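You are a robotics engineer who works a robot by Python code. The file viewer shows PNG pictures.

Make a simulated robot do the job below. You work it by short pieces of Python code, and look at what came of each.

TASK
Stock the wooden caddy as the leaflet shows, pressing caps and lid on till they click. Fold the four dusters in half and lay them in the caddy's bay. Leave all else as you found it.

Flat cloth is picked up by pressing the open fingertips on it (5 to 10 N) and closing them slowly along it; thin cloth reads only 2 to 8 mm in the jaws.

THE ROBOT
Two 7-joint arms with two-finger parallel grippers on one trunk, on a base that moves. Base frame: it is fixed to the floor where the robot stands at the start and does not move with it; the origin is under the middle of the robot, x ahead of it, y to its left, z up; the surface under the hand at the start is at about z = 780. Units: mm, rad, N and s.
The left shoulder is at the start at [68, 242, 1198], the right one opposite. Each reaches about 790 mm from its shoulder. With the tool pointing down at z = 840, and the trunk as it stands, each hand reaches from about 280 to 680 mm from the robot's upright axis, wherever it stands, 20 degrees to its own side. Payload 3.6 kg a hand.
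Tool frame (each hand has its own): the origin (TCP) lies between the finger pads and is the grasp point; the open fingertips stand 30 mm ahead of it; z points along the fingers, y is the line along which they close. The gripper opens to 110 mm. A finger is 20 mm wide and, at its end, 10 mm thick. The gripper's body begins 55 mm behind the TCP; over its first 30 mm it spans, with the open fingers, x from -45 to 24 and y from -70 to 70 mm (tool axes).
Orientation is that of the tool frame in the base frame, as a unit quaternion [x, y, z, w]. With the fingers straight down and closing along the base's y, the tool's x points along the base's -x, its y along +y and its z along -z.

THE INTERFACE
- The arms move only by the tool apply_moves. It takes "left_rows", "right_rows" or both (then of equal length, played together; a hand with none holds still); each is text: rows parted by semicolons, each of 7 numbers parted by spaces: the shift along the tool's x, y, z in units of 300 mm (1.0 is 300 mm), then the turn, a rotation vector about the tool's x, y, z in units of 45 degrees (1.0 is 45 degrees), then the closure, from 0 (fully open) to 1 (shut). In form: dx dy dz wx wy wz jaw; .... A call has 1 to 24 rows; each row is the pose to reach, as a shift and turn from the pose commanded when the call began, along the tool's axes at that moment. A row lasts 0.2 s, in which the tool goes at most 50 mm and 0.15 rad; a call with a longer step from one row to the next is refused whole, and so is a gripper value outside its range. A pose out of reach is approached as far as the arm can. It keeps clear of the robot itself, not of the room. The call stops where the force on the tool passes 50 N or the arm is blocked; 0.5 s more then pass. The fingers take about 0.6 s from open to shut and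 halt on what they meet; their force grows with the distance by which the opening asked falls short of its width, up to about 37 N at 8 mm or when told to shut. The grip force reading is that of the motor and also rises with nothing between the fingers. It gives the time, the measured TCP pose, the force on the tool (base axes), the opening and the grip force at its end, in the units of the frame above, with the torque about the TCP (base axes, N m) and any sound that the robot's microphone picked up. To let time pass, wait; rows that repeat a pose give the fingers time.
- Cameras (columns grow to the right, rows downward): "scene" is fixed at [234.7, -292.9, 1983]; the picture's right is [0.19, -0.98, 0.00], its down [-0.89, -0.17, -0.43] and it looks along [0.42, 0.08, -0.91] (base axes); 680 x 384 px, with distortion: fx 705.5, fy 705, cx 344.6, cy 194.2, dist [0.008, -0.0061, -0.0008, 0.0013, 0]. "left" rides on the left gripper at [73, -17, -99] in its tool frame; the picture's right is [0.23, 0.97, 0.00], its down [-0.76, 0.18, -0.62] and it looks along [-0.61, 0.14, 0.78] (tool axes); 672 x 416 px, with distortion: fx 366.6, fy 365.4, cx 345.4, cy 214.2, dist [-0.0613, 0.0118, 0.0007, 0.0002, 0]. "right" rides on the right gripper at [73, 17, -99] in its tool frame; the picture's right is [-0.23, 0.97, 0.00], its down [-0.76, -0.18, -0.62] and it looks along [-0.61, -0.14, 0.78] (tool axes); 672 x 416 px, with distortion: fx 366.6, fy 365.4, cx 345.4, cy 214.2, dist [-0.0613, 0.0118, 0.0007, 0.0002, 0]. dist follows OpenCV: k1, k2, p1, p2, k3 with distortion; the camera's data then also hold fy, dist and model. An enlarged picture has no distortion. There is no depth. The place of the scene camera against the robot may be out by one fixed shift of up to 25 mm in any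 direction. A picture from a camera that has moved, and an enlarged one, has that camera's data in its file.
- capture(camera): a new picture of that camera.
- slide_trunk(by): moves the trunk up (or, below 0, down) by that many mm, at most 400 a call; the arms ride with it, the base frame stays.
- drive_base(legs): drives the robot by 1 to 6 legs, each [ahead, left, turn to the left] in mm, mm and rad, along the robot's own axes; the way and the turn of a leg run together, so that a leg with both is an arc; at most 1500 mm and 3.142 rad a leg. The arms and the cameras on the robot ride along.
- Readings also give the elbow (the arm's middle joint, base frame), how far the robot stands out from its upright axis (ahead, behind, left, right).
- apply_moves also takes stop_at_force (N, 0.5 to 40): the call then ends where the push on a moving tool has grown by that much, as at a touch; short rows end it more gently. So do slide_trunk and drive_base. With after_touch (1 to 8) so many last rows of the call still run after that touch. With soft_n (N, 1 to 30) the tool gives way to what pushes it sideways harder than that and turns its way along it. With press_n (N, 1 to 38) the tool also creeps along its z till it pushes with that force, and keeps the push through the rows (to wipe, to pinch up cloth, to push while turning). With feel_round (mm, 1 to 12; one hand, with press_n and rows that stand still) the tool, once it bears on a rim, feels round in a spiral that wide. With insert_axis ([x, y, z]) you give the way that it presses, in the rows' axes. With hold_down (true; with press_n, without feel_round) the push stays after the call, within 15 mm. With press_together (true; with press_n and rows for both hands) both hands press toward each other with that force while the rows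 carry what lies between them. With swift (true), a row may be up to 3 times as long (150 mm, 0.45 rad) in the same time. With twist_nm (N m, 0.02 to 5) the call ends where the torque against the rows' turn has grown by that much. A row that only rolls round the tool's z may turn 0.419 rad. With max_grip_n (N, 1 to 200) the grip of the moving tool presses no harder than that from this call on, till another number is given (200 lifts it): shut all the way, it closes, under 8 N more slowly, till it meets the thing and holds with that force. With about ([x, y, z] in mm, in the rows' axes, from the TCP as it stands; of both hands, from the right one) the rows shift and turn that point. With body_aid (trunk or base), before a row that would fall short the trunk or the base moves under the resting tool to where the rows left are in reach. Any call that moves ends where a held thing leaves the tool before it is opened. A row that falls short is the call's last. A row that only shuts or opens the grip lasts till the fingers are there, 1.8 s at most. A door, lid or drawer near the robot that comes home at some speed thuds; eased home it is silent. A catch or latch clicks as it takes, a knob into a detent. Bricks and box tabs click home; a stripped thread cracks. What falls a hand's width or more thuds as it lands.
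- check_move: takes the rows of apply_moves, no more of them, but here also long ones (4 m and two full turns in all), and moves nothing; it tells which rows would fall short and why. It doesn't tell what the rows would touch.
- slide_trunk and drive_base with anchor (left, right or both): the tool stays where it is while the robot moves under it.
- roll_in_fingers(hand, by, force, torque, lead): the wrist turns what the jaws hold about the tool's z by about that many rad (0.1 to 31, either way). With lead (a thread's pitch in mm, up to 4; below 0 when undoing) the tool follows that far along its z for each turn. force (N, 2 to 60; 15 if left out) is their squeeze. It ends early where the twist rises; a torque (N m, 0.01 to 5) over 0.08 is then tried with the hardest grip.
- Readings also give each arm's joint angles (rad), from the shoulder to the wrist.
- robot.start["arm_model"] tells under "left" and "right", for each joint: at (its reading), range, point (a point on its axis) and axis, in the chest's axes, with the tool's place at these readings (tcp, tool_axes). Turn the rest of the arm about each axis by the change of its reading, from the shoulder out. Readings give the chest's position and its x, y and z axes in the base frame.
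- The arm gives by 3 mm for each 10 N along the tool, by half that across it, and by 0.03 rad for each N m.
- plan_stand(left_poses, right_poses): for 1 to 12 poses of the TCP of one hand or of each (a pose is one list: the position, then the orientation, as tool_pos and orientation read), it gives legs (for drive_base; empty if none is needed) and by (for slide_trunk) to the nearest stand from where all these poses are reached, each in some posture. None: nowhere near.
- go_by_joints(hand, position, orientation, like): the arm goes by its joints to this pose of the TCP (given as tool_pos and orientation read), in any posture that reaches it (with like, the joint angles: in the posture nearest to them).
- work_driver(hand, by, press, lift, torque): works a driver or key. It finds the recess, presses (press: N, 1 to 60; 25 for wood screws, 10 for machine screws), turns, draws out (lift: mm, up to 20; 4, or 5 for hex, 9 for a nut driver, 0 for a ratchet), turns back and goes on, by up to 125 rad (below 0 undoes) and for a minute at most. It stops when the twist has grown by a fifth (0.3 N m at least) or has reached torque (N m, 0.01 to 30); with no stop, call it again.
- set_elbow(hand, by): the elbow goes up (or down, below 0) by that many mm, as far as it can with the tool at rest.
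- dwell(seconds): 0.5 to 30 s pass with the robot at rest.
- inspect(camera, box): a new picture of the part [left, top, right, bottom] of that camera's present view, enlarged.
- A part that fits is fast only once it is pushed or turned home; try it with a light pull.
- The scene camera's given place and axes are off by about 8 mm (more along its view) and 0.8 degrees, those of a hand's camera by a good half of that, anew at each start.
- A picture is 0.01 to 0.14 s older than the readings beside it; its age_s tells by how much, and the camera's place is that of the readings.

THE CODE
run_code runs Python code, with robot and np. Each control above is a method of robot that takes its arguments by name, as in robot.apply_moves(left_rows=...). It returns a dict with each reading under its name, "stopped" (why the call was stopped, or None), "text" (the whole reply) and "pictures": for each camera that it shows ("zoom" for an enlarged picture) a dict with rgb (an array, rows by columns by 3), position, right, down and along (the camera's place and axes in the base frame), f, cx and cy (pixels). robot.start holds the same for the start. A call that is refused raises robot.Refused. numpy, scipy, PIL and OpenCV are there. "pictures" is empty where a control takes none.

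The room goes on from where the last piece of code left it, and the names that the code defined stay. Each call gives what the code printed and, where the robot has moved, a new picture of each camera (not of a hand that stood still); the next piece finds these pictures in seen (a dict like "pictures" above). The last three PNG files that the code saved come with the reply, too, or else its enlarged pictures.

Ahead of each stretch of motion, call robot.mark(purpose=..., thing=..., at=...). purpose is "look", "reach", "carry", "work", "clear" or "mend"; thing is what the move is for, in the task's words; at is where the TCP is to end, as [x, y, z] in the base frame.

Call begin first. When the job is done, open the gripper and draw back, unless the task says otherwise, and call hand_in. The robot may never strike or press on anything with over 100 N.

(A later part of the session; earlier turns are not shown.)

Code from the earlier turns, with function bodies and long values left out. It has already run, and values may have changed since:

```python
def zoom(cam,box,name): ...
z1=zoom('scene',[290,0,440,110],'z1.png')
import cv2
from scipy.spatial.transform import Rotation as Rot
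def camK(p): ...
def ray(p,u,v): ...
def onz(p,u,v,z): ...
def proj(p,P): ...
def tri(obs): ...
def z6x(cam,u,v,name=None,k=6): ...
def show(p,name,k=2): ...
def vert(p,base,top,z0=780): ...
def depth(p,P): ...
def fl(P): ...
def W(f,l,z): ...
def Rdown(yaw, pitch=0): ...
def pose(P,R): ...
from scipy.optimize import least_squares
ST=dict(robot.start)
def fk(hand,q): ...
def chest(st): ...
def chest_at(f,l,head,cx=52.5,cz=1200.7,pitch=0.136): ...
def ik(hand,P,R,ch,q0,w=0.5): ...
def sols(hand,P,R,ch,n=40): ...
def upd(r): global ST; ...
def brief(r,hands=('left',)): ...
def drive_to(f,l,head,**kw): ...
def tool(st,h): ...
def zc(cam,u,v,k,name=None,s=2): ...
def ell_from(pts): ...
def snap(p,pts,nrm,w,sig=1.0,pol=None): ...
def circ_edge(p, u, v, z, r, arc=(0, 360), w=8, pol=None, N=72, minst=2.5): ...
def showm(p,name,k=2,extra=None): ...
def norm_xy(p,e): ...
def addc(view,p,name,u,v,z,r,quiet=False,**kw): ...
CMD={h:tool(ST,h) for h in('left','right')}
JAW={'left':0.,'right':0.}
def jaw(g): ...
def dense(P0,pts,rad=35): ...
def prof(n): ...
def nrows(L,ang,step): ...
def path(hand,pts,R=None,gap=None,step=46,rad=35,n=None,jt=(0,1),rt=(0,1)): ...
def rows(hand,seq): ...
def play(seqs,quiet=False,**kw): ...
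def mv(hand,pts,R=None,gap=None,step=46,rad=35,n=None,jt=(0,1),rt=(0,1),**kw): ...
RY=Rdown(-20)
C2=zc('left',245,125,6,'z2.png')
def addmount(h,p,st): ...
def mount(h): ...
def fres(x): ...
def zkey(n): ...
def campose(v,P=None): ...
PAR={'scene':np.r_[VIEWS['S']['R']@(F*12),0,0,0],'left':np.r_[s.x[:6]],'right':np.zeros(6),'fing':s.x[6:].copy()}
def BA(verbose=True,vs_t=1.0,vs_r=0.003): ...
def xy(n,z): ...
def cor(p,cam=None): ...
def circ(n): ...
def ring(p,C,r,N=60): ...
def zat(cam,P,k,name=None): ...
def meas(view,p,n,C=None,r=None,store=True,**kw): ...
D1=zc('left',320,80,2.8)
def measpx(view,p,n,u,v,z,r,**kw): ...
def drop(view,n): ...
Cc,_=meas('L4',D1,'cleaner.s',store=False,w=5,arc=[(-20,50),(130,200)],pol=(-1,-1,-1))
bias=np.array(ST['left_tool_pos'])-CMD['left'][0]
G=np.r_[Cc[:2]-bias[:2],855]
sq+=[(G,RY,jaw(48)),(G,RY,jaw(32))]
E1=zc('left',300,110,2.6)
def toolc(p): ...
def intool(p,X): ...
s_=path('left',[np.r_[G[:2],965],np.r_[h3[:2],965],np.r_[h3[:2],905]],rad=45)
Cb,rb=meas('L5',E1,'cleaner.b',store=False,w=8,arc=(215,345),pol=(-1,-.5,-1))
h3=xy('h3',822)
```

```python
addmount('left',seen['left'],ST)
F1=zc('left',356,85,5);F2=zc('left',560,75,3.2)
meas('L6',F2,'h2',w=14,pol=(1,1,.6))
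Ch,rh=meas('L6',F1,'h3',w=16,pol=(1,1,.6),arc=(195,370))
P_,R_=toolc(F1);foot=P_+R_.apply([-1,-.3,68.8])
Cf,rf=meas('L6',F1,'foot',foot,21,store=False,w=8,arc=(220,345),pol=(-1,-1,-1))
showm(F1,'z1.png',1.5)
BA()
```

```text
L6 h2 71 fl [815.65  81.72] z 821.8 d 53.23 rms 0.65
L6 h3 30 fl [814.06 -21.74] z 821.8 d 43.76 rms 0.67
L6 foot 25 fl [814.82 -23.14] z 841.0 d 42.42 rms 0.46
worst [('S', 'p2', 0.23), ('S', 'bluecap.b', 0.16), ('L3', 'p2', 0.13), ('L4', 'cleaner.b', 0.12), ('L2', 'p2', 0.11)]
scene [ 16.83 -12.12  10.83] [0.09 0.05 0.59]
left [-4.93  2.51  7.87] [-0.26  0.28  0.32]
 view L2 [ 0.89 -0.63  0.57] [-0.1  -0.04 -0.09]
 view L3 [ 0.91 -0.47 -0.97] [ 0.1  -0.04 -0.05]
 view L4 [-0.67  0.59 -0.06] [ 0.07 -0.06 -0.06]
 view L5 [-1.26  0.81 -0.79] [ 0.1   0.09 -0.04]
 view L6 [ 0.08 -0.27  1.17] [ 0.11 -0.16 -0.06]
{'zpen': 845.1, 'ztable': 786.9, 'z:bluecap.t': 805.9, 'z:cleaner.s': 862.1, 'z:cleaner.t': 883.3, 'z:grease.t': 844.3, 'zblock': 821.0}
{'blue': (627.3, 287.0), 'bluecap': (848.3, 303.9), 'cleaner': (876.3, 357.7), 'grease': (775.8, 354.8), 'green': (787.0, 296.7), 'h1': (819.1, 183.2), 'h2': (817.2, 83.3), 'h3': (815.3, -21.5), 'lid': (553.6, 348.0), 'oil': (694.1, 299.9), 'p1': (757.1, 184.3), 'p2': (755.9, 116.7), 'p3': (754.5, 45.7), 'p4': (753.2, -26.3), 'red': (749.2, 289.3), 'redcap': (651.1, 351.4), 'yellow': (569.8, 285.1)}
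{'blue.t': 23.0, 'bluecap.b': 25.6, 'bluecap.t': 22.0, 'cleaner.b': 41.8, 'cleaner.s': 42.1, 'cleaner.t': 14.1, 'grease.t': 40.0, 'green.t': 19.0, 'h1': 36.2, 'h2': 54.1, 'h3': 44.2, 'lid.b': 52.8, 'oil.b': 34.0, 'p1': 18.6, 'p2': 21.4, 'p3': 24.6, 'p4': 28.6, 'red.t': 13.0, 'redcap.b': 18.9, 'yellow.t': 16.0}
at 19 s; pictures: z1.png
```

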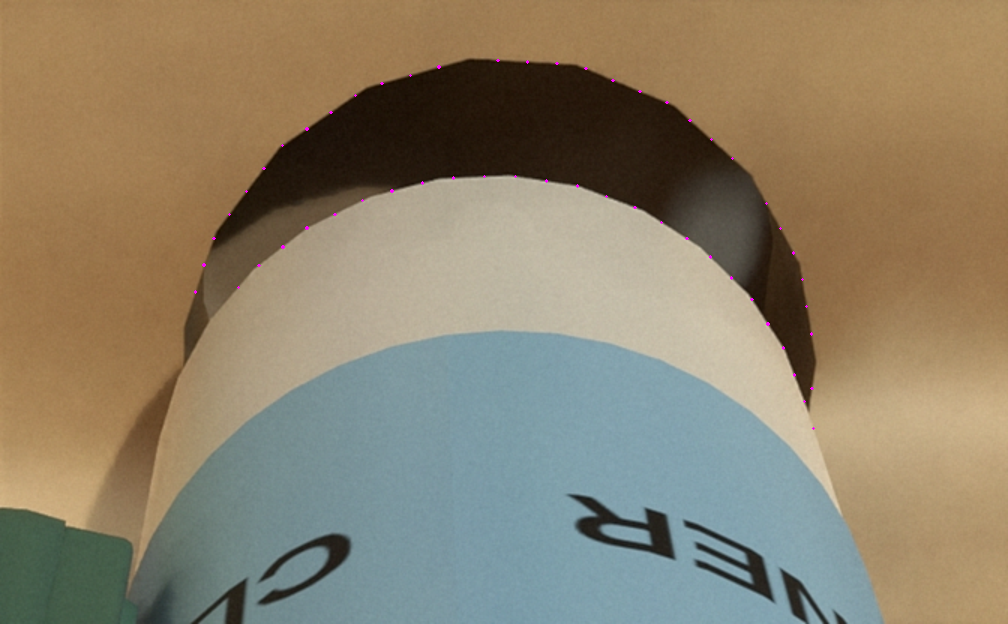

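```python
def local(view,X):
    y=PAR['v:'+view];c,_=campose(view);return (c-y[:3])+cv2.Rodrigues(y[3:])[0].T@(np.array(X)-c)
def fixr(p,e,r,C0,z=None):
    q=cor(p);rr=np.array([ray(q,*x)[1] for x in e]);c=q['position']
    def res(x):
        zz=x[2] if z is None else z
        return np.linalg.norm(c[:2]+rr[:,:2]*((zz-c[2])/rr[:,2])[:,None]-x[:2],axis=1)-r
    s=least_squares(res,np.array(C0,float));return np.r_[s.x[:2],s.x[2] if z is None else z]
e=F1['marks'][-1]
a=fixr(F1,e,21.0,Cf);b=fixr(F1,e,21.0,Cf,z=foot[2]);H=local('L6',xy('h3',PAR['zblock'][0]))
print('foot',fl(a),a[2],fl(b),b[2],'hole',fl(H),H[2],intool(F1,b))
d=H-b;d[2]=0;print(d)
P0=CMD['left'][0]+d
sq=path('left',[P0+[0,0,-12],P0+[0,0,-50]],step=12,rad=3)
r=play({'left':sq},stop_at_force=6)
```

```text
foot [814.04 -23.09] 842.9743449645886 [814.59 -23.02] 840.9874130196995 hole [814.78 -21.73] 819.7298171620772 [-0.87 -0.24 68.8 ]
[0.7 1.1 0. ]
t 21.9 stopped: stopped in row 6 (left hand): the force on the tool changed by as much as was asked; the commanded pose now lies on the row's line, as far along as the tool got
  left pos [ 733.6 -353.8  864.1] fl [814.2  -20.57] F [0.1, 0.1, -1.1] T [-0.02, 0.03, 0.0] gap 41.0 grip 33.8 q [1.473, -0.11, -1.695, 0.787, 1.948, -1.599, 1.129]
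   off target [-1.14  0.03  6.1 ] rot [-0.06  0.15  0.25]
at 22 s; pictures: scene, left
```

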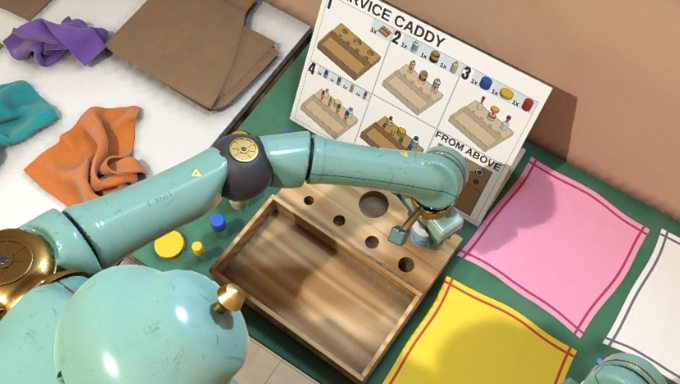

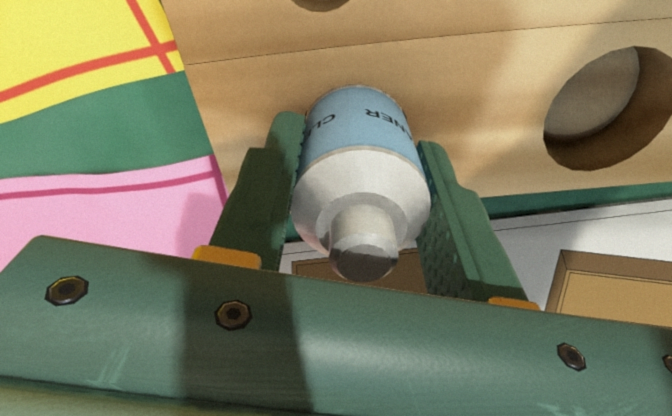

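```python
def play(seqs,quiet=False,**kw):
    start={h:CMD[h] for h in seqs}
    r=upd(robot.apply_moves(**{h+'_rows':rows(h,s) for h,s in seqs.items()},**kw))
    for h,s in seqs.items():
        JAW[h]=s[-1][2];m=tool(ST,h)
        if r['stopped'] and 'row\'s line' in r['stopped'] and not kw.get('after_touch'):
            pts=[start[h][0]]+[x[0] for x in s];D=np.concatenate([np.linspace(a,b,40) for a,b in zip(pts[:-1],pts[1:])])
            i=int(np.argmin(np.linalg.norm(D-m[0],axis=1)));CMD[h]=(D[i],s[i//40][1]);JAW[h]=s[i//40][2]
        elif r['stopped'] or kw.get('press_n') or np.linalg.norm(m[0]-s[-1][0])>5: CMD[h]=m
        else: CMD[h]=(s[-1][0],s[-1][1])
    if not quiet:
        brief(r,tuple(seqs))
        for h,s in seqs.items(): print('   off target',np.array(ST[h+'_tool_pos'])-s[-1][0],'rot',np.degrees((tool(ST,h)[1]*s[-1][1].inv()).as_rotvec()))
        for ln in r['text'].split('\n'):
            k=ln.split(':')[0]
            if (k not in ST or 'sound' in ln or 'click' in ln) and not ln.startswith('stopped'): print('   >',ln)
    return r
CMD['left']=(np.r_[P0[:2],864.0],RY)
def hold(hand,gap,n=1): return [(CMD[hand][0],CMD[hand][1],jaw(gap))]*n
def release(hand,gap,zup,to,R=None,gap2=None,rad=30):
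    # open a little, then rise straight and flow on
    JAW[hand]=jaw(gap);P=CMD[hand][0]
    return hold(hand,gap)+path(hand,[np.r_[P[:2],zup]]+to,R,gap2,rad=rad,jt=(0.25,0.7))
G=xy('grease',847)
robot.mark(purpose='clear',thing='cleaner bottle',at=list(np.r_[CMD['left'][0][:2],950]))
sq=release('left',58,955,[np.r_[G[:2],915],np.r_[G[:2],890]],RY,66)
print(len(sq))
r=play({'left':sq})
```

```text
14
t 25.4 stopped: None
  left pos [852.5   5.1 889.3] fl [774.87 355.46] F [0.1, -0.2, -0.1] T [0.03, 0.02, 0.0] gap 65.2 grip 0.1 q [1.473, 1.018, -1.628, 1.651, 1.894, -1.58, 0.85]
   off target [-0.61  1.   -0.7 ] rot [-0.21  0.09  0.25]
at 25 s; pictures: scene, left
```

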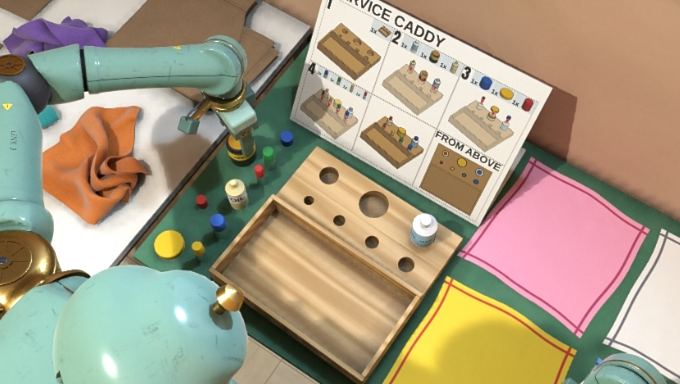

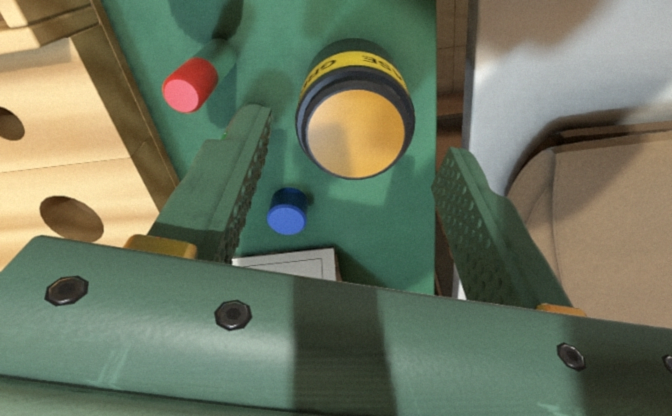

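```python
addmount('left',seen['left'],ST)
G1=zc('left',355,110,2.7);G2=zc('left',190,90,5);G3=zc('left',287,212,6);G4=zc('left',70,215,5)
Cg,_=meas('L7',G1,'grease.t',w=12,pol=(-1,-.6,0))
meas('L7',G2,'red.t',w=14,arc=(250,400),pol=(-.3,-1,-1))
meas('L7',G3,'bluecap.t',w=8,arc=(200,350),pol=(-1,-1,-1))
meas('L7',G4,'h1',w=14,pol=(1,1,.6))
showm(G1,'z1.png',1.5);showm(G2,'z2.png',1);showm(G3,'z3.png',1)
BA()
```

```text
L7 grease.t 72 fl [776.76 354.65] z 844.3 d 40.35 rms 0.13
L7 red.t 28 fl [750.19 288.92] z 845.1 d 13.05 rms 0.18
L7 bluecap.t 28 fl [849.43 304.24] z 805.9 d 21.92 rms 0.19
L7 h1 61 fl [821.01 181.63] z 821.0 d 36.66 rms 0.58
worst [('S', 'p2', 0.23), ('S', 'bluecap.b', 0.16), ('L3', 'p2', 0.13), ('L2', 'p2', 0.12), ('L2', 'h2', 0.11)]
scene [ 17.16 -12.09  11.83] [0.1  0.03 0.57]
left [-5.04  2.57  7.88] [-0.23  0.32  0.34]
 view L2 [ 1.02 -0.61  0.84] [-0.14 -0.06 -0.08]
 view L3 [ 0.81 -0.52 -0.63] [ 0.06 -0.04 -0.04]
 view L4 [-0.48  0.75 -0.41] [ 0.03 -0.06 -0.04]
 view L5 [-1.09  0.87 -0.97] [ 0.12  0.08 -0.03]
 view L6 [ 0.18 -0.18  1.44] [ 0.11 -0.17 -0.05]
 view L7 [-0.49 -0.29 -0.34] [ 0.15  0.01 -0.12]
{'zpen': 845.5, 'ztable': 786.7, 'z:bluecap.t': 805.7, 'z:cleaner.s': 861.9, 'z:cleaner.t': 883.0, 'z:grease.t': 845.1, 'zblock': 821.6}
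{'blue': (627.4, 286.8), 'bluecap': (848.4, 304.1), 'cleaner': (876.4, 357.9), 'grease': (775.6, 354.4), 'green': (787.0, 296.5), 'h1': (819.0, 183.1), 'h2': (817.1, 83.4), 'h3': (815.2, -21.3), 'lid': (553.9, 348.0), 'oil': (694.3, 299.9), 'p1': (757.1, 184.2), 'p2': (755.9, 116.7), 'p3': (754.5, 45.7), 'p4': (753.2, -26.1), 'red': (749.2, 289.1), 'redcap': (651.3, 351.4), 'yellow': (570.0, 284.9)}
{'blue.t': 22.9, 'bluecap.b': 25.6, 'bluecap.t': 22.0, 'cleaner.b': 41.8, 'cleaner.s': 42.0, 'cleaner.t': 14.1, 'grease.t': 40.0, 'green.t': 18.9, 'h1': 36.2, 'h2': 54.0, 'h3': 44.1, 'lid.b': 52.7, 'oil.b': 34.0, 'p1': 18.6, 'p2': 21.4, 'p3': 24.6, 'p4': 28.6, 'red.t': 13.0, 'redcap.b': 18.9, 'yellow.t': 16.0}
at 25 s; pictures: z1.png, z2.png, z3.png
```

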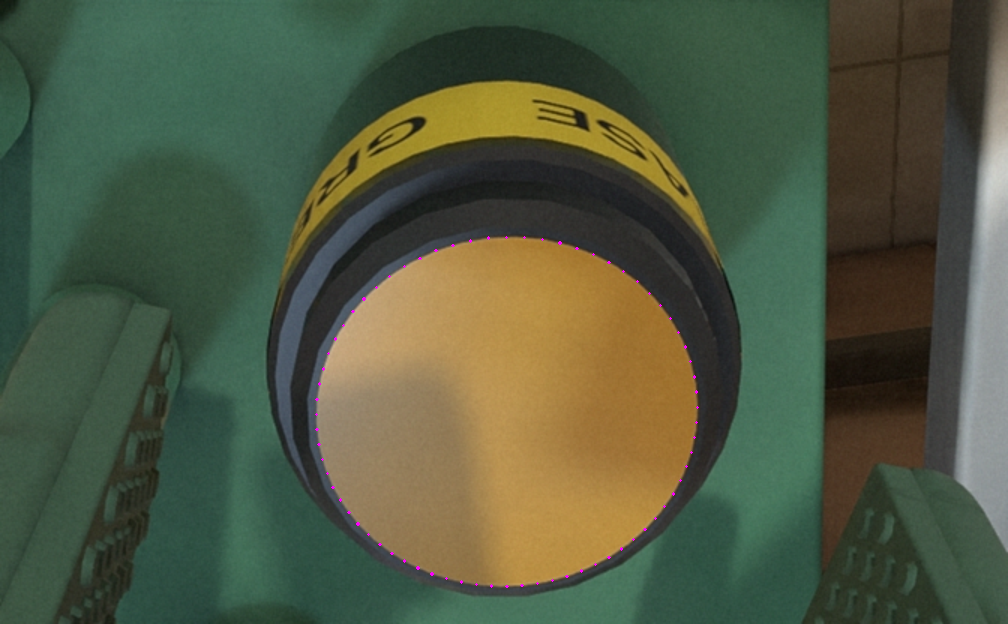

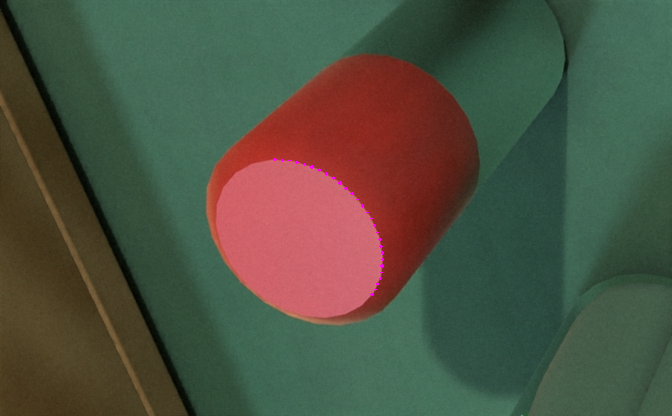

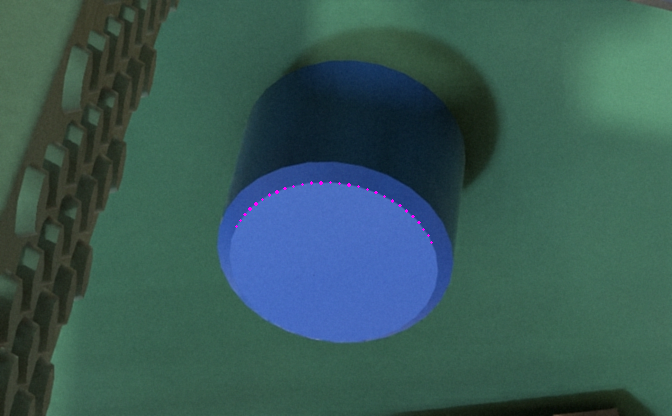

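```python
def onplane_tool(p,u,v,axis,val):
    P,R=toolc(p);c,r=ray(cor(p),u,v);c=R.inv().apply(c-P);r=R.inv().apply(r);return c+r*(val-c[axis])/r[axis]
print('finger profile (gap 69.8)',[onplane_tool(C2,u/2,v/2,0,10) for u,v in ((580,180),(350,560),(125,563),(0,725))])
Hl=local('L7',xy('grease',845));bias=np.array(ST['left_tool_pos'])-CMD['left'][0]
G=np.r_[Hl[:2]-bias[:2],846.5]
robot.mark(purpose='reach',thing='grease jar',at=list(G))
def grab(hand,G,d,step=30,R=None,sq_=9):
    R=CMD[hand][1] if R is None else R
    return path(hand,[G],R,step=step)+[(G,R,jaw(d+3)),(G,R,jaw(d-sq_))]
r=play({'left':grab('left',G,51.5)})
```

```text
finger profile (gap 69.8) [array([ 10.  , -45.42,  26.67]), array([ 10.  , -45.63,   2.28]), array([ 10.  , -50.37,   0.03]), array([ 10.  , -50.68,  -8.14])]
t 27.5 stopped: None
  left pos [853.1   3.9 846.1] fl [775.91 354.62] F [0.2, 0.7, 1.3] T [0.01, 0.09, -0.01] gap 50.8 grip 32.8 q [1.382, 0.972, -1.63, 1.578, 1.806, -1.48, 0.796]
   off target [-0.82  1.01 -0.4 ] rot [ 0.    0.   -0.01]
at 28 s; pictures: scene, left
```

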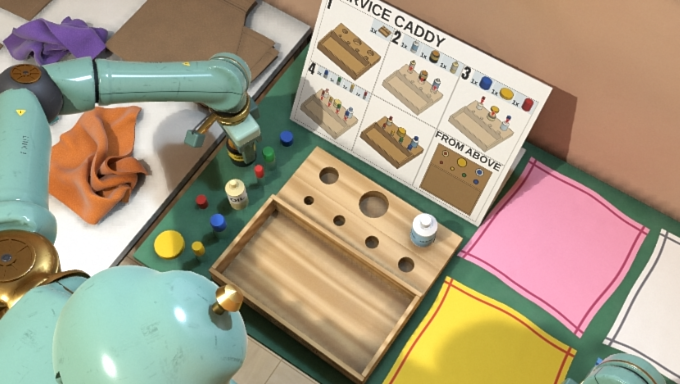

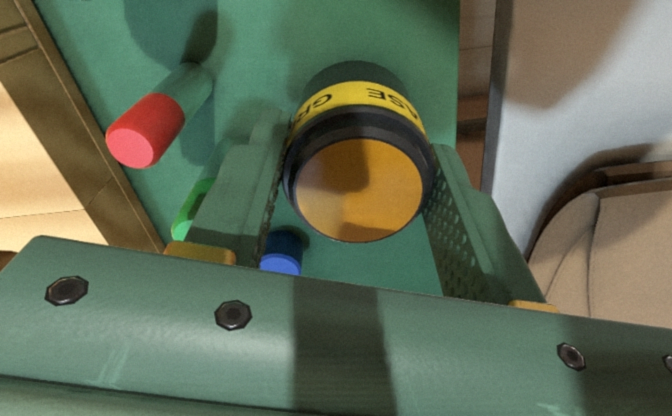

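```python
H1=zc('left',360,150,2.2)
Cg,_=meas('x',H1,'grease.t',store=False,w=10,pol=(-1,-.6,0));gt=intool(H1,Cg);print('top in tool',gt)
h2=xy('h2',822)
robot.mark(purpose='carry',thing='grease jar',at=list(np.r_[h2[:2],855]))
r=mv('left',[np.r_[G[:2],945],np.r_[h2[:2],930],np.r_[h2[:2],896]],rad=25)
```

```text
x grease.t 72 fl [776.36 353.89] z 845.1 d 40.25 rms 0.16
top in tool [-0.42 -0.46  0.88]
t 30.8 stopped: None
  left pos [ 778.5 -259.3  895.4] fl [816.23  84.04] F [0.2, -0.1, -0.9] T [0.03, 0.03, 0.01] gap 50.8 grip 32.0 q [1.534, 0.271, -1.663, 1.239, 1.958, -1.658, 1.211]
   off target [-0.54  0.94 -0.6 ] rot [ 0.04  0.11 -0.01]
at 31 s; pictures: scene, left, 069_zoom.png
```

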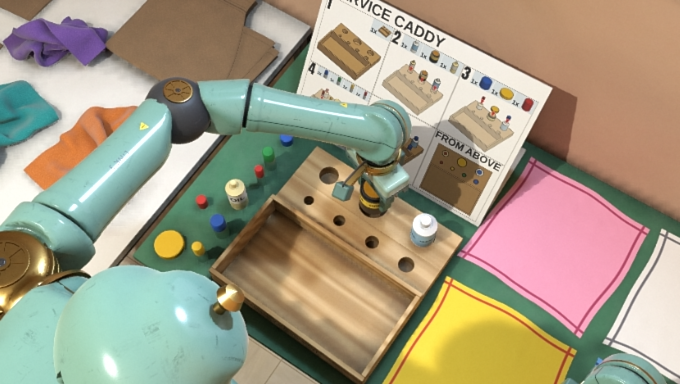

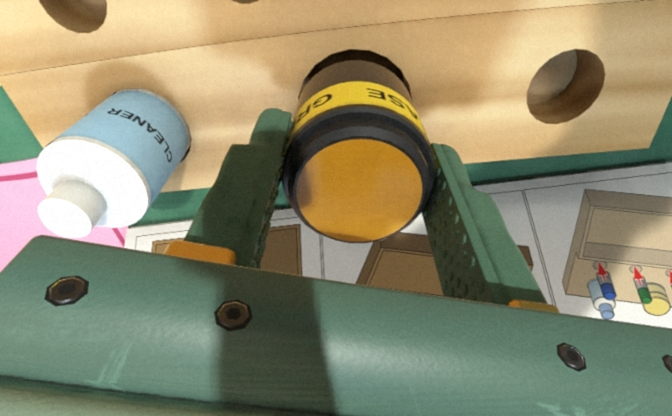

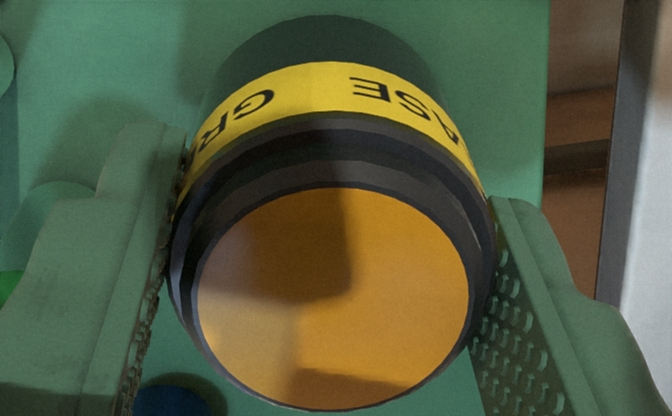

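```python
addmount('left',seen['left'],ST)
F1=zc('left',356,85,4.5);F2=zc('left',565,85,4);F3=zc('left',75,20,5)
meas('L8',F2,'h1',w=10,pol=(1,1,.6))
meas('L8',F3,'p3',w=10,pol=(1,1,.6),arc=(-10,190))
Ch,rh=meas('L8',F1,'h2',w=8,pol=(1,1,.6),arc=(205,355))
P_,R_=toolc(F1);foot=P_+R_.apply([-.4,-.5,59.3])
Cf,rf=meas('L8',F1,'foot',foot,25.8,store=False,w=8,arc=(225,340),pol=(-1,-1,-1))
showm(F1,'z1.png',1.5)
BA(False);print(PAR['v:L8'])
H=local('L8',xy('h2',PAR['zblock'][0]));b=fixr(F1,F1['marks'][-1],25.8,Cf,z=foot[2])
print('hole',fl(H),H[2],'foot pred',fl(foot),foot[2],'foot meas',fl(b))
```

```text
L8 h1 72 fl [818.56 183.72] z 821.6 d 36.16 rms 0.58
Traceback (most recent call last):
  File "code35", line 5, in <module>
    meas('L8',F3,'p3',w=10,pol=(1,1,.6),arc=(-10,190))
    ~~~~^^^^^^^^^^^^^^^^^^^^^^^^^^^^^^^^^^^^^^^^^^^^^^
  File "code23", line 15, in meas
    q=cor(p);uv=proj(q,C)[0];e,C2,r2,rms=circ_edge(q,uv[0],uv[1],C[2],r,**kw)
                                         ~~~~~~~~~^^^^^^^^^^^^^^^^^^^^^^^^^^^
  File "code15", line 32, in circ_edge
    s=least_squares(lambda x:(np.linalg.norm(Q-x[:2],axis=1)-x[2])/sc,np.r_[C[:2],r],loss='cauchy',f_scale=0.7)
  File "code15", line 32, in <lambda>
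    s=least_squares(lambda x:(np.linalg.norm(Q-x[:2],axis=1)-x[2])/sc,np.r_[C[:2],r],loss='cauchy',f_scale=0.7)
                                             ~^~~~~~
ValueError: operands could not be broadcast together with shapes (0,) (2,)
at 31 s; pictures: 072_zoom.png, 073_zoom.png, 074_zoom.png
```

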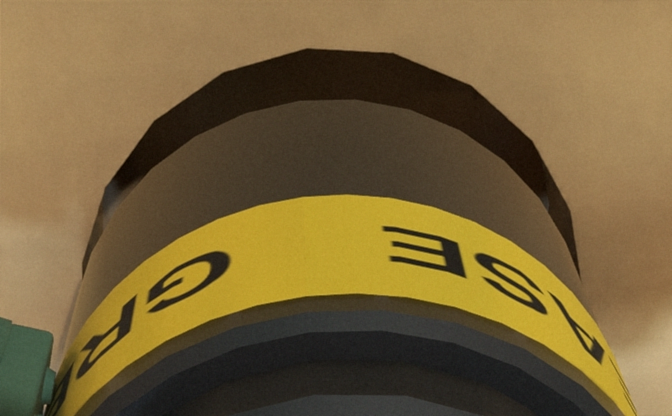

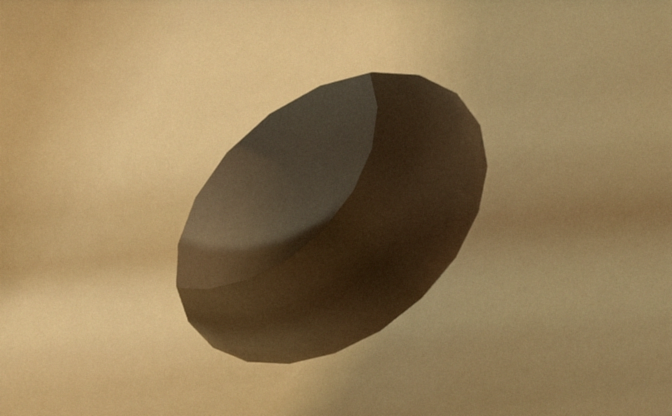

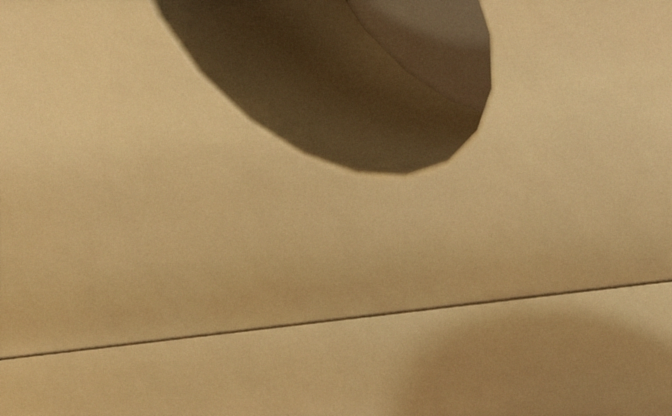

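```python
meas('L8',F3,'p4',w=10,pol=(1,1,.6),arc=(-10,190))
Ch,rh=meas('L8',F1,'h2',w=8,pol=(1,1,.6),arc=(205,355))
P_,R_=toolc(F1);foot=P_+R_.apply([-.4,-.5,59.3])
Cf,rf=meas('L8',F1,'foot',foot,25.8,store=False,w=8,arc=(225,340),pol=(-1,-1,-1))
showm(F1,'z1.png',1.5)
BA(False);print(PAR['v:L8'])
H=local('L8',xy('h2',PAR['zblock'][0]));b=fixr(F1,F1['marks'][-1],25.8,Cf,z=foot[2])
print('hole',fl(H),H[2],'foot pred',fl(foot),foot[2],'foot meas',fl(b))
```

```text
L8 p4 34 fl [753.06 -26.31] z 821.6 d 28.68 rms 0.58
L8 h2 23 fl [817.02  83.9 ] z 821.6 d 54.11 rms 0.6
L8 foot 23 fl [816.91  83.3 ] z 836.0 d 52.55 rms 0.35
[-0.19 -0.63 -0.46  0.   -0.   -0.  ]
hole [816.78  83.9 ] 822.1752328643249 foot pred [816.33  83.2 ] 835.97399522121 foot meas [816.4   83.49]
at 31 s; pictures: z1.png
```

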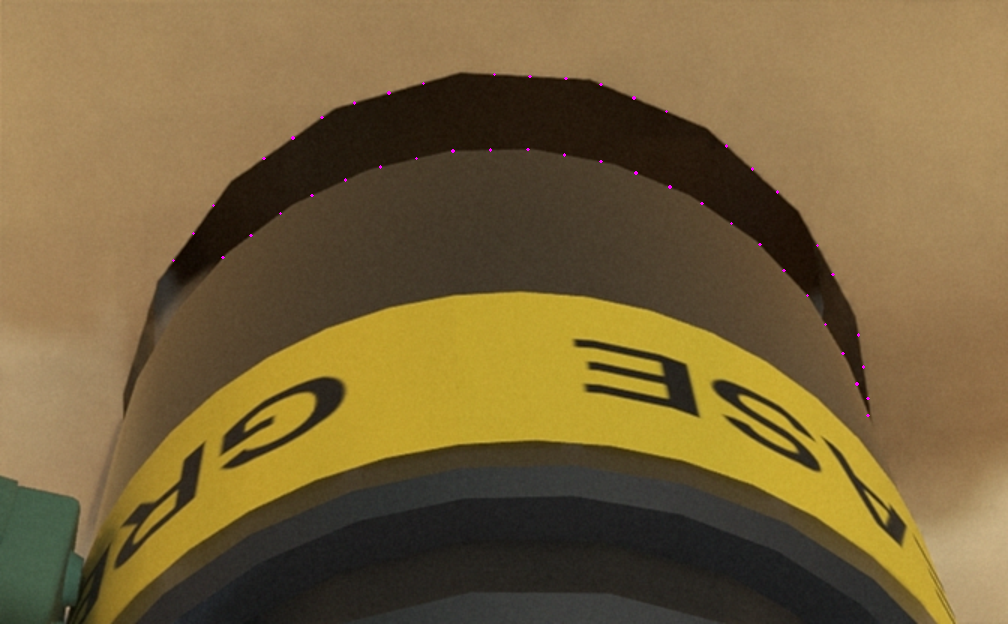

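```python
d=H-b;d[2]=0
P0=CMD['left'][0]+d
r=play({'left':path('left',[P0+[0,0,-8],P0+[0,0,-43]],step=12,rad=3)},stop_at_force=6)
print(CMD['left'][0])
```

```text
t 33.4 stopped: stopped in row 5 (left hand): the force on the tool changed by as much as was asked; the commanded pose now lies on the row's line, as far along as the tool got
  left pos [ 779.1 -259.1  856.1] fl [816.7   84.47] F [-0.3, 0.0, -0.4] T [0.04, 0.03, 0.0] gap 50.8 grip 31.7 q [1.457, 0.244, -1.667, 1.168, 1.88, -1.59, 1.152]
   off target [-0.45  0.92  3.1 ] rot [-0.06  0.15  0.14]
[ 779.55 -260.02  856.03]
at 33 s; pictures: scene, left
```

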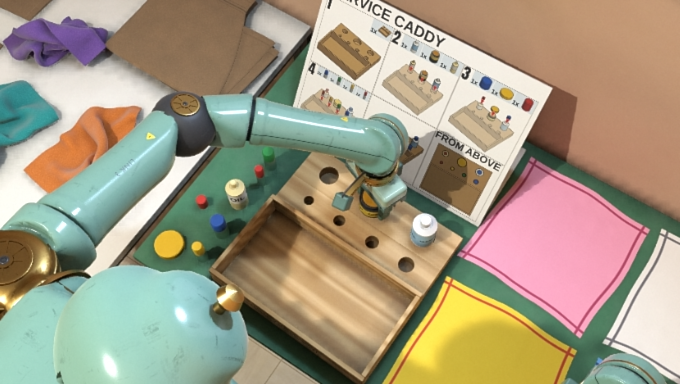

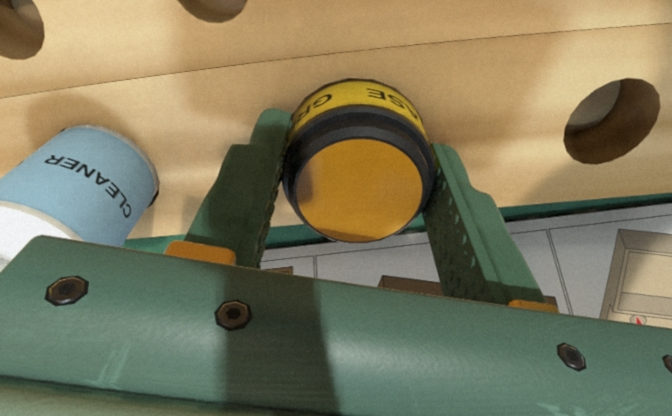

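```python
G=xy('oil',850)
robot.mark(purpose='clear',thing='grease jar',at=list(np.r_[CMD['left'][0][:2],925]))
robot.mark(purpose='reach',thing='oil bottle',at=list(G))
r=play({'left':release('left',64,930,[np.r_[G[:2],918]],RY,52)})
```

```text
t 35.9 stopped: None
  left pos [755.  -11.2 917.8] fl [692.72 300.49] F [0.0, 0.0, 0.2] T [0.03, 0.01, 0.0] gap 51.8 grip 0.1 q [1.545, 1.094, -1.682, 2.07, 1.873, -1.651, 1.22]
   off target [-1.15  1.13 -0.2 ] rot [-0.24 -0.28 -0.11]
at 36 s; pictures: scene, left
```

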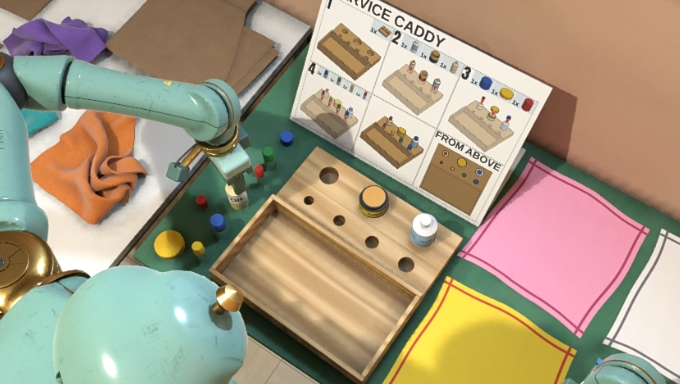

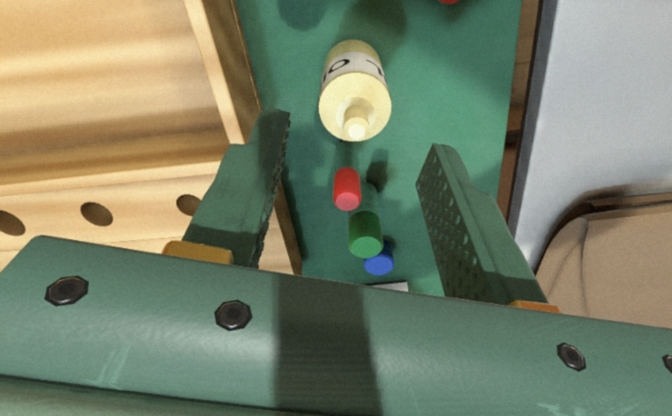

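```python
addmount('left',seen['left'],ST)
G1=zc('left',355,90,3.5);G2=zc('left',360,225,4.5);G3=zc('left',95,213,6)
meas('L9',G1,'oil.b',w=10,pol=(-1,-1,-.3),arc=(215,345))
Co,_=meas('L9',G1,'oil.s',xy('oil',848),17,w=12,pol=(-1,-1,-.5),arc=[(-20,60),(120,200)])
meas('L9',G2,'red.t',w=8,arc=(200,350),pol=(-.3,-1,-1))
meas('L9',G2,'green.t',w=8,arc=(200,350),pol=(-1,-1,-1))
meas('L9',G3,'p2',w=12,pol=(1,1,.6))
showm(G1,'z1.png',1.5);showm(G2,'z2.png',1)
BA()
```

```text
L9 oil.b 26 fl [693.29 300.6 ] z 786.9 d 34.06 rms 0.16
L9 oil.s 33 fl [692.91 300.59] z 848.0 d 33.86 rms 0.17
L9 red.t 28 fl [748.31 290.25] z 845.7 d 12.97 rms 0.09
L9 green.t 28 fl [786.   297.74] z 845.7 d 18.88 rms 0.15
L9 p2 71 fl [754.94 118.03] z 821.8 d 21.47 rms 0.53
worst [('S', 'p2', 0.24), ('S', 'bluecap.b', 0.19), ('L3', 'p2', 0.12), ('L2', 'p2', 0.11), ('S', 'h2', 0.11)]
scene [ 17.59 -10.15  11.88] [0.19 0.   0.53]
left [-5.12  2.43  7.89] [-0.28  0.35  0.34]
 view L4 [-0.53  1.   -0.08] [ 0.04 -0.02 -0.02]
 view L5 [-1.18  1.1  -0.8 ] [ 0.12  0.09 -0.03]
 view L6 [0.28 0.01 1.48] [ 0.11 -0.15 -0.04]
 view L7 [-0.68 -0.01 -0.39] [ 0.14 -0.04 -0.12]
 view L8 [-0.21 -0.56 -0.42] [ 0.1  -0.12 -0.06]
 view L9 [ 0.35 -0.71 -0.41] [-0.1  -0.02 -0.05]
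{'zpen': 845.5, 'ztable': 787.3, 'z:bluecap.t': 806.0, 'z:cleaner.s': 862.2, 'z:cleaner.t': 883.4, 'z:grease.t': 845.3, 'zblock': 821.7, 'z:oil.s': 847.3}
{'blue': (627.2, 286.9), 'bluecap': (848.2, 304.3), 'cleaner': (876.1, 358.1), 'grease': (775.4, 354.6), 'green': (786.8, 296.8), 'h1': (818.9, 183.4), 'h2': (817.1, 83.6), 'h3': (815.2, -21.1), 'lid': (553.6, 347.8), 'oil': (693.9, 299.8), 'p1': (757.0, 184.4), 'p2': (755.8, 116.9), 'p3': (754.5, 45.9), 'p4': (753.2, -25.9), 'red': (749.1, 289.4), 'redcap': (651.0, 351.3), 'yellow': (569.8, 284.9)}
{'blue.t': 22.9, 'bluecap.b': 25.7, 'bluecap.t': 21.9, 'cleaner.b': 41.8, 'cleaner.s': 42.0, 'cleaner.t': 14.1, 'grease.t': 39.9, 'green.t': 19.0, 'h1': 36.2, 'h2': 54.0, 'h3': 44.1, 'lid.b': 52.7, 'oil.b': 33.7, 'oil.s': 33.9, 'p1': 18.6, 'p2': 21.4, 'p3': 24.6, 'p4': 28.6, 'red.t': 13.0, 'redcap.b': 18.9, 'yellow.t': 16.0}
at 36 s; pictures: z1.png, z2.png
```

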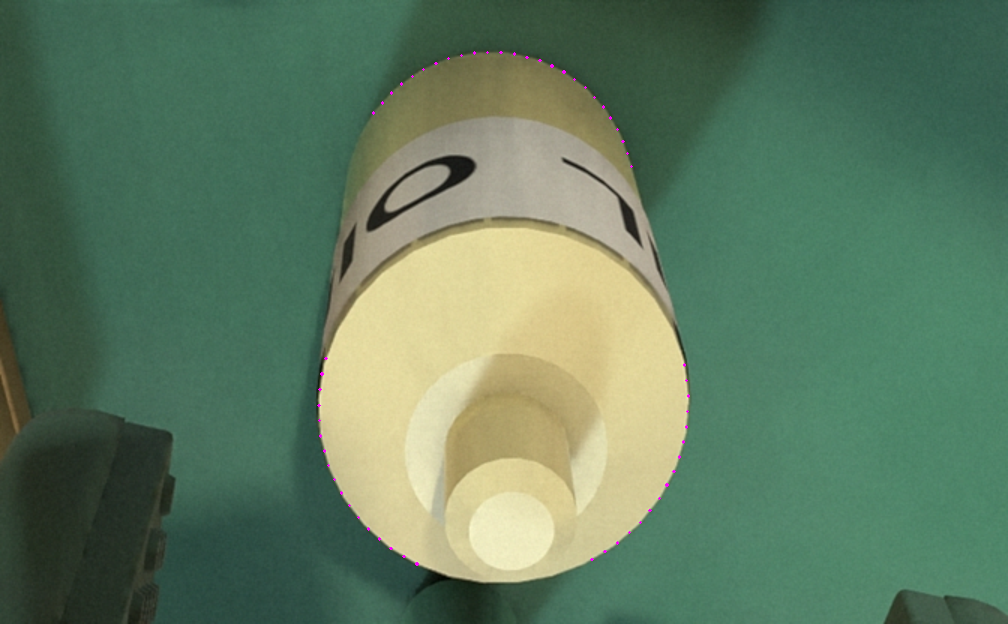

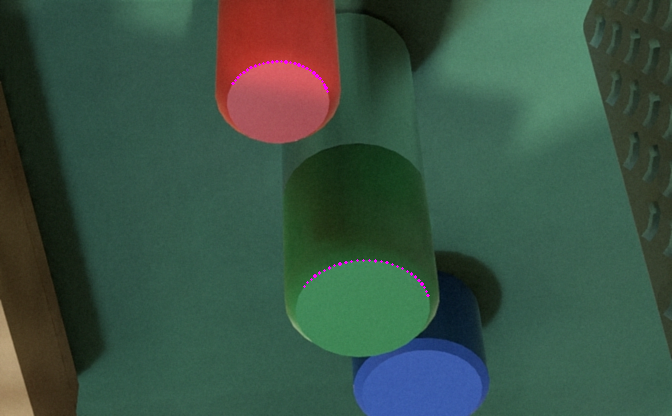

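```python
Hl=local('L9',xy('oil',848));bias=np.array(ST['left_tool_pos'])-CMD['left'][0]
G=np.r_[Hl[:2]-bias[:2],849]
r=play({'left':grab('left',G,33.8)})
zg=ST['left_tool_pos'][2]
if not r['stopped'] and 30<r['left_finger_gap']<36:
    h1=xy('h1',822)
    robot.mark(purpose='carry',thing='oil bottle',at=list(np.r_[h1[:2],858]))
    r=mv('left',[np.r_[G[:2],945],np.r_[h1[:2],930],np.r_[h1[:2],898]],rad=25)
    F1=zc('left',356,85,5.5,'z1.png',1.5)
```

```text
t 37.7 stopped: None
  left pos [755.4 -11.9 848.3] fl [693.37 300.01] F [-0.3, 0.0, -0.1] T [0.0, -0.04, 0.01] gap 32.8 grip 30.2 q [1.382, 1.035, -1.707, 1.965, 1.681, -1.496, 1.154]
   off target [-1.12  0.5  -0.7 ] rot [ 0.    0.   -0.01]
t 39.7 stopped: None
  left pos [ 820.8 -169.5  897.7] fl [817.83 183.29] F [0.0, -0.2, -0.5] T [0.05, 0.01, 0.0] gap 32.8 grip 30.0 q [1.532, 0.541, -1.649, 1.415, 1.948, -1.653, 1.114]
   off target [-1.01  0.34 -0.3 ] rot [-0.06  0.15 -0.01]
at 40 s; pictures: scene, left, z1.png
```

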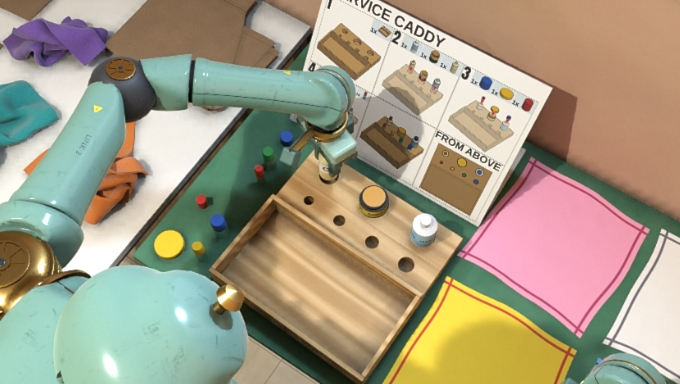

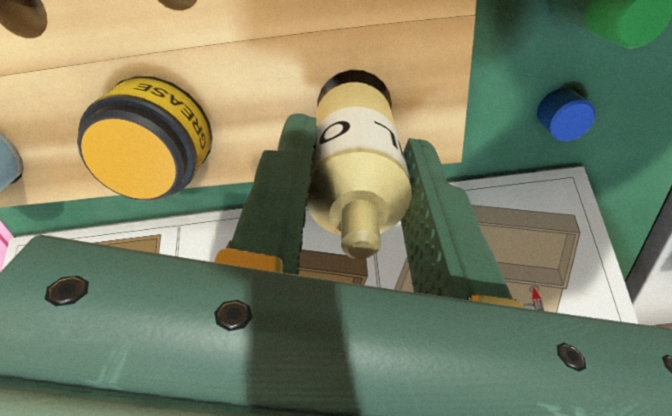

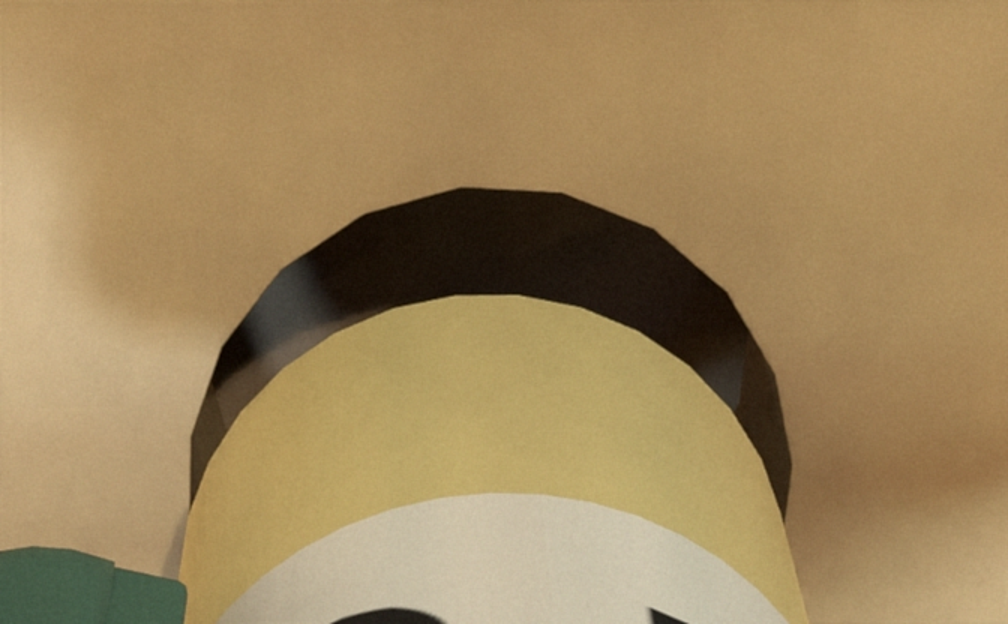

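```python
F2=zc('left',135,145,3.5);F3=zc('left',566,115,6)
meas('L10',F2,'gr2.t',xy('h2',854.5),20,w=12,pol=(-1,-.6,0))
meas('L10',F3,'bluecap.t',w=5,pol=(-1,-1,-1),arc=(170,320))
Ch,rh=meas('L10',F1,'h1',w=10,pol=(1,1,.6),arc=(200,360))
P_,R_=toolc(F1);foot=P_+R_.apply([0,-.3,zg-787.5])
Cf,rf=meas('L10',F1,'foot',foot,17,store=False,w=10,arc=(220,345),pol=(-1,-1,-.3))
BA(False);print(PAR['v:L10'],PAR['z:gr2.t'],fl(PAR['xy:gr2']))
H=local('L10',xy('h1',PAR['zblock'][0]));b=fixr(F1,F1['marks'][-1],16.9,Cf,z=foot[2])
print('hole',fl(H),H[2],'foot pred',fl(foot),foot[2],'foot meas',fl(b))
d=H-b;d[2]=0
if np.linalg.norm(d)<2.5:
    P0=CMD['left'][0]+d
    r=play({'left':path('left',[P0+[0,0,-8],P0+[0,0,-44]],step=12,rad=3)},stop_at_force=6)
```

```text
L10 gr2.t 72 fl [817.67  82.98] z 854.5 d 40.34 rms 0.29
L10 bluecap.t 26 fl [848.24 303.43] z 806.0 d 21.84 rms 0.36
L10 h1 30 fl [819.38 183.01] z 821.7 d 36.18 rms 0.68
L10 foot 25 fl [818.84 182.37] z 837.3 d 33.93 rms 0.3
[-0.44  0.2   0.44  0.   -0.   -0.  ] [854.83] [816.92  83.39]
hole [819.51 183.04] 821.1896661105677 foot pred [817.65 182.93] 837.2550906252518 foot meas [818.76 182.4 ]
t 42.2 stopped: stopped in row 5 (left hand): the force on the tool changed by as much as was asked; the commanded pose now lies on the row's line, as far along as the tool got
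  left pos [ 822.5 -169.   858.4] fl [819.18 184.44] F [0.2, -0.4, 1.4] T [-0.01, -0.06, 0.02] gap 32.8 grip 30.3 q [1.454, 0.517, -1.648, 1.349, 1.864, -1.58, 1.056]
   off target [-0.25  0.57  4.4 ] rot [-0.11  0.04 -0.01]
at 42 s; pictures: scene, left, 086_zoom.png, 087_zoom.png
```

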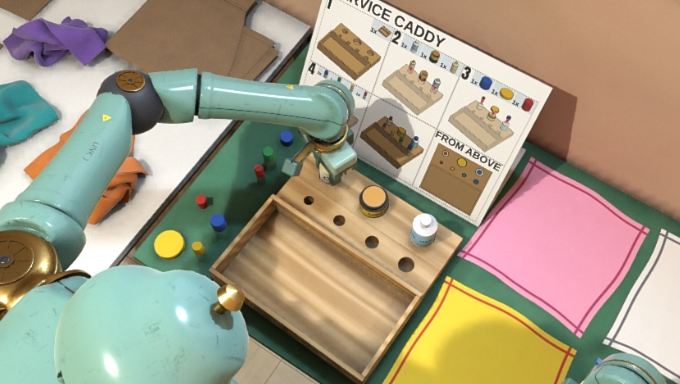

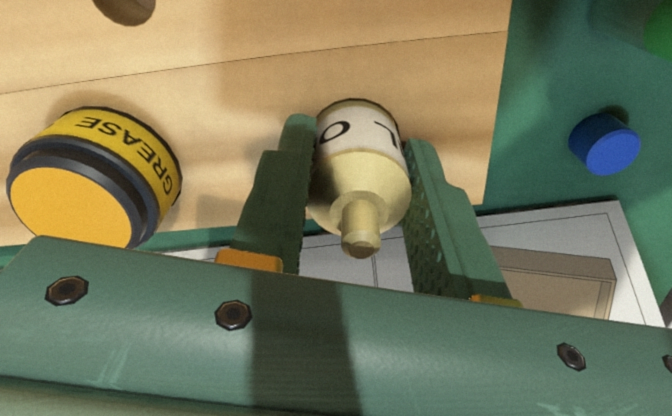

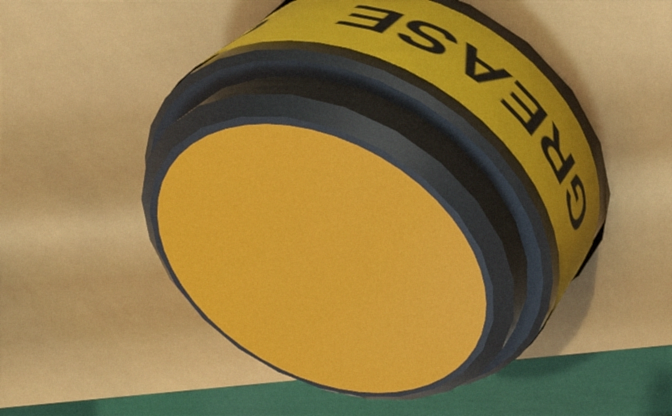

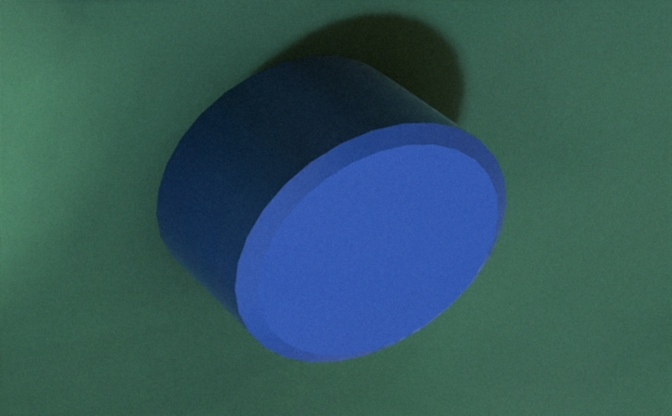

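```python
q=cor(z1,'scene');c,a=ray(q,190,0);_,b=ray(q,81,384);n=np.cross(a,b)
for u,v in ((607,500),(621,828)):
    c2,r2=ray(cor(D1),u/2,v/2);X=c2+r2*((c-c2)@n)/(r2@n);print(fl(X),X[2])
q2=cor(seen['left'],'left')
for u,v in ((620,200),(668,310)):
    c2,r2=ray(q2,u,v);X=c2+r2*((c-c2)@n)/(r2@n);print(fl(X),X[2])
lBL=fl(onz(cor(D1),607/2,500/2,787))[1]
for u,v in ((190,0),(135,192),(81,384)):
    c,a=ray(q,u,v);t=(lBL+3-fl(c)[1])/fl(a)[1];X=c+a*t;print('edge',fl(X),X[2])
```

```text
[888.11 328.58] 797.247615660874
[910.81 328.83] 836.1484087799843
[892.86 333.23] 786.1295698133711
[909.1  324.42] 851.5965503613345
edge [1014.54  330.14] 1013.2678662768318
edge [959.47 330.14] 917.4819720365135
edge [898.79 330.14] 809.5177040382366
at 42 s; pictures: none, as the robot has not moved
```

```python
BIAS=np.array([-0.9,0.5,0])
G=xy('bluecap',821)-BIAS+W(0.7,-0.5,0)
robot.mark(purpose='clear',thing='oil bottle',at=list(np.r_[CMD['left'][0][:2],930]))
sq=release('left',46,940,[np.r_[G[:2],925],np.r_[G[:2],850]],RY,42)
robot.mark(purpose='reach',thing='blue cap',at=list(G))
r=play({'left':sq})
addmount('left',seen['left'],ST)
G1=zc('left',355,110,5)
Cc,_=meas('x',G1,'bluecap.t',store=False,w=8,pol=(-1,-1,-1),arc=(180,360));showm(G1,'z1.png',1);print(intool(G1,Cc))
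```

```text
t 44.6 stopped: None
  left pos [899.  -71.6 849.9] fl [848.82 304.69] F [-0.6, -0.3, 0.1] T [0.03, -0.07, -0.01] gap 42.8 grip 0.1 q [1.4, 0.689, -1.564, 1.211, 1.873, -1.562, 0.728]
   off target [-0.67  1.38 -0.1 ] rot [-0.06  0.15 -0.01]
x bluecap.t 18 fl [849.34 304.42] z 805.9 d 23.33 rms 0.76
[ -1.75 -12.19  43.07]
at 45 s; pictures: scene, left, z1.png
```

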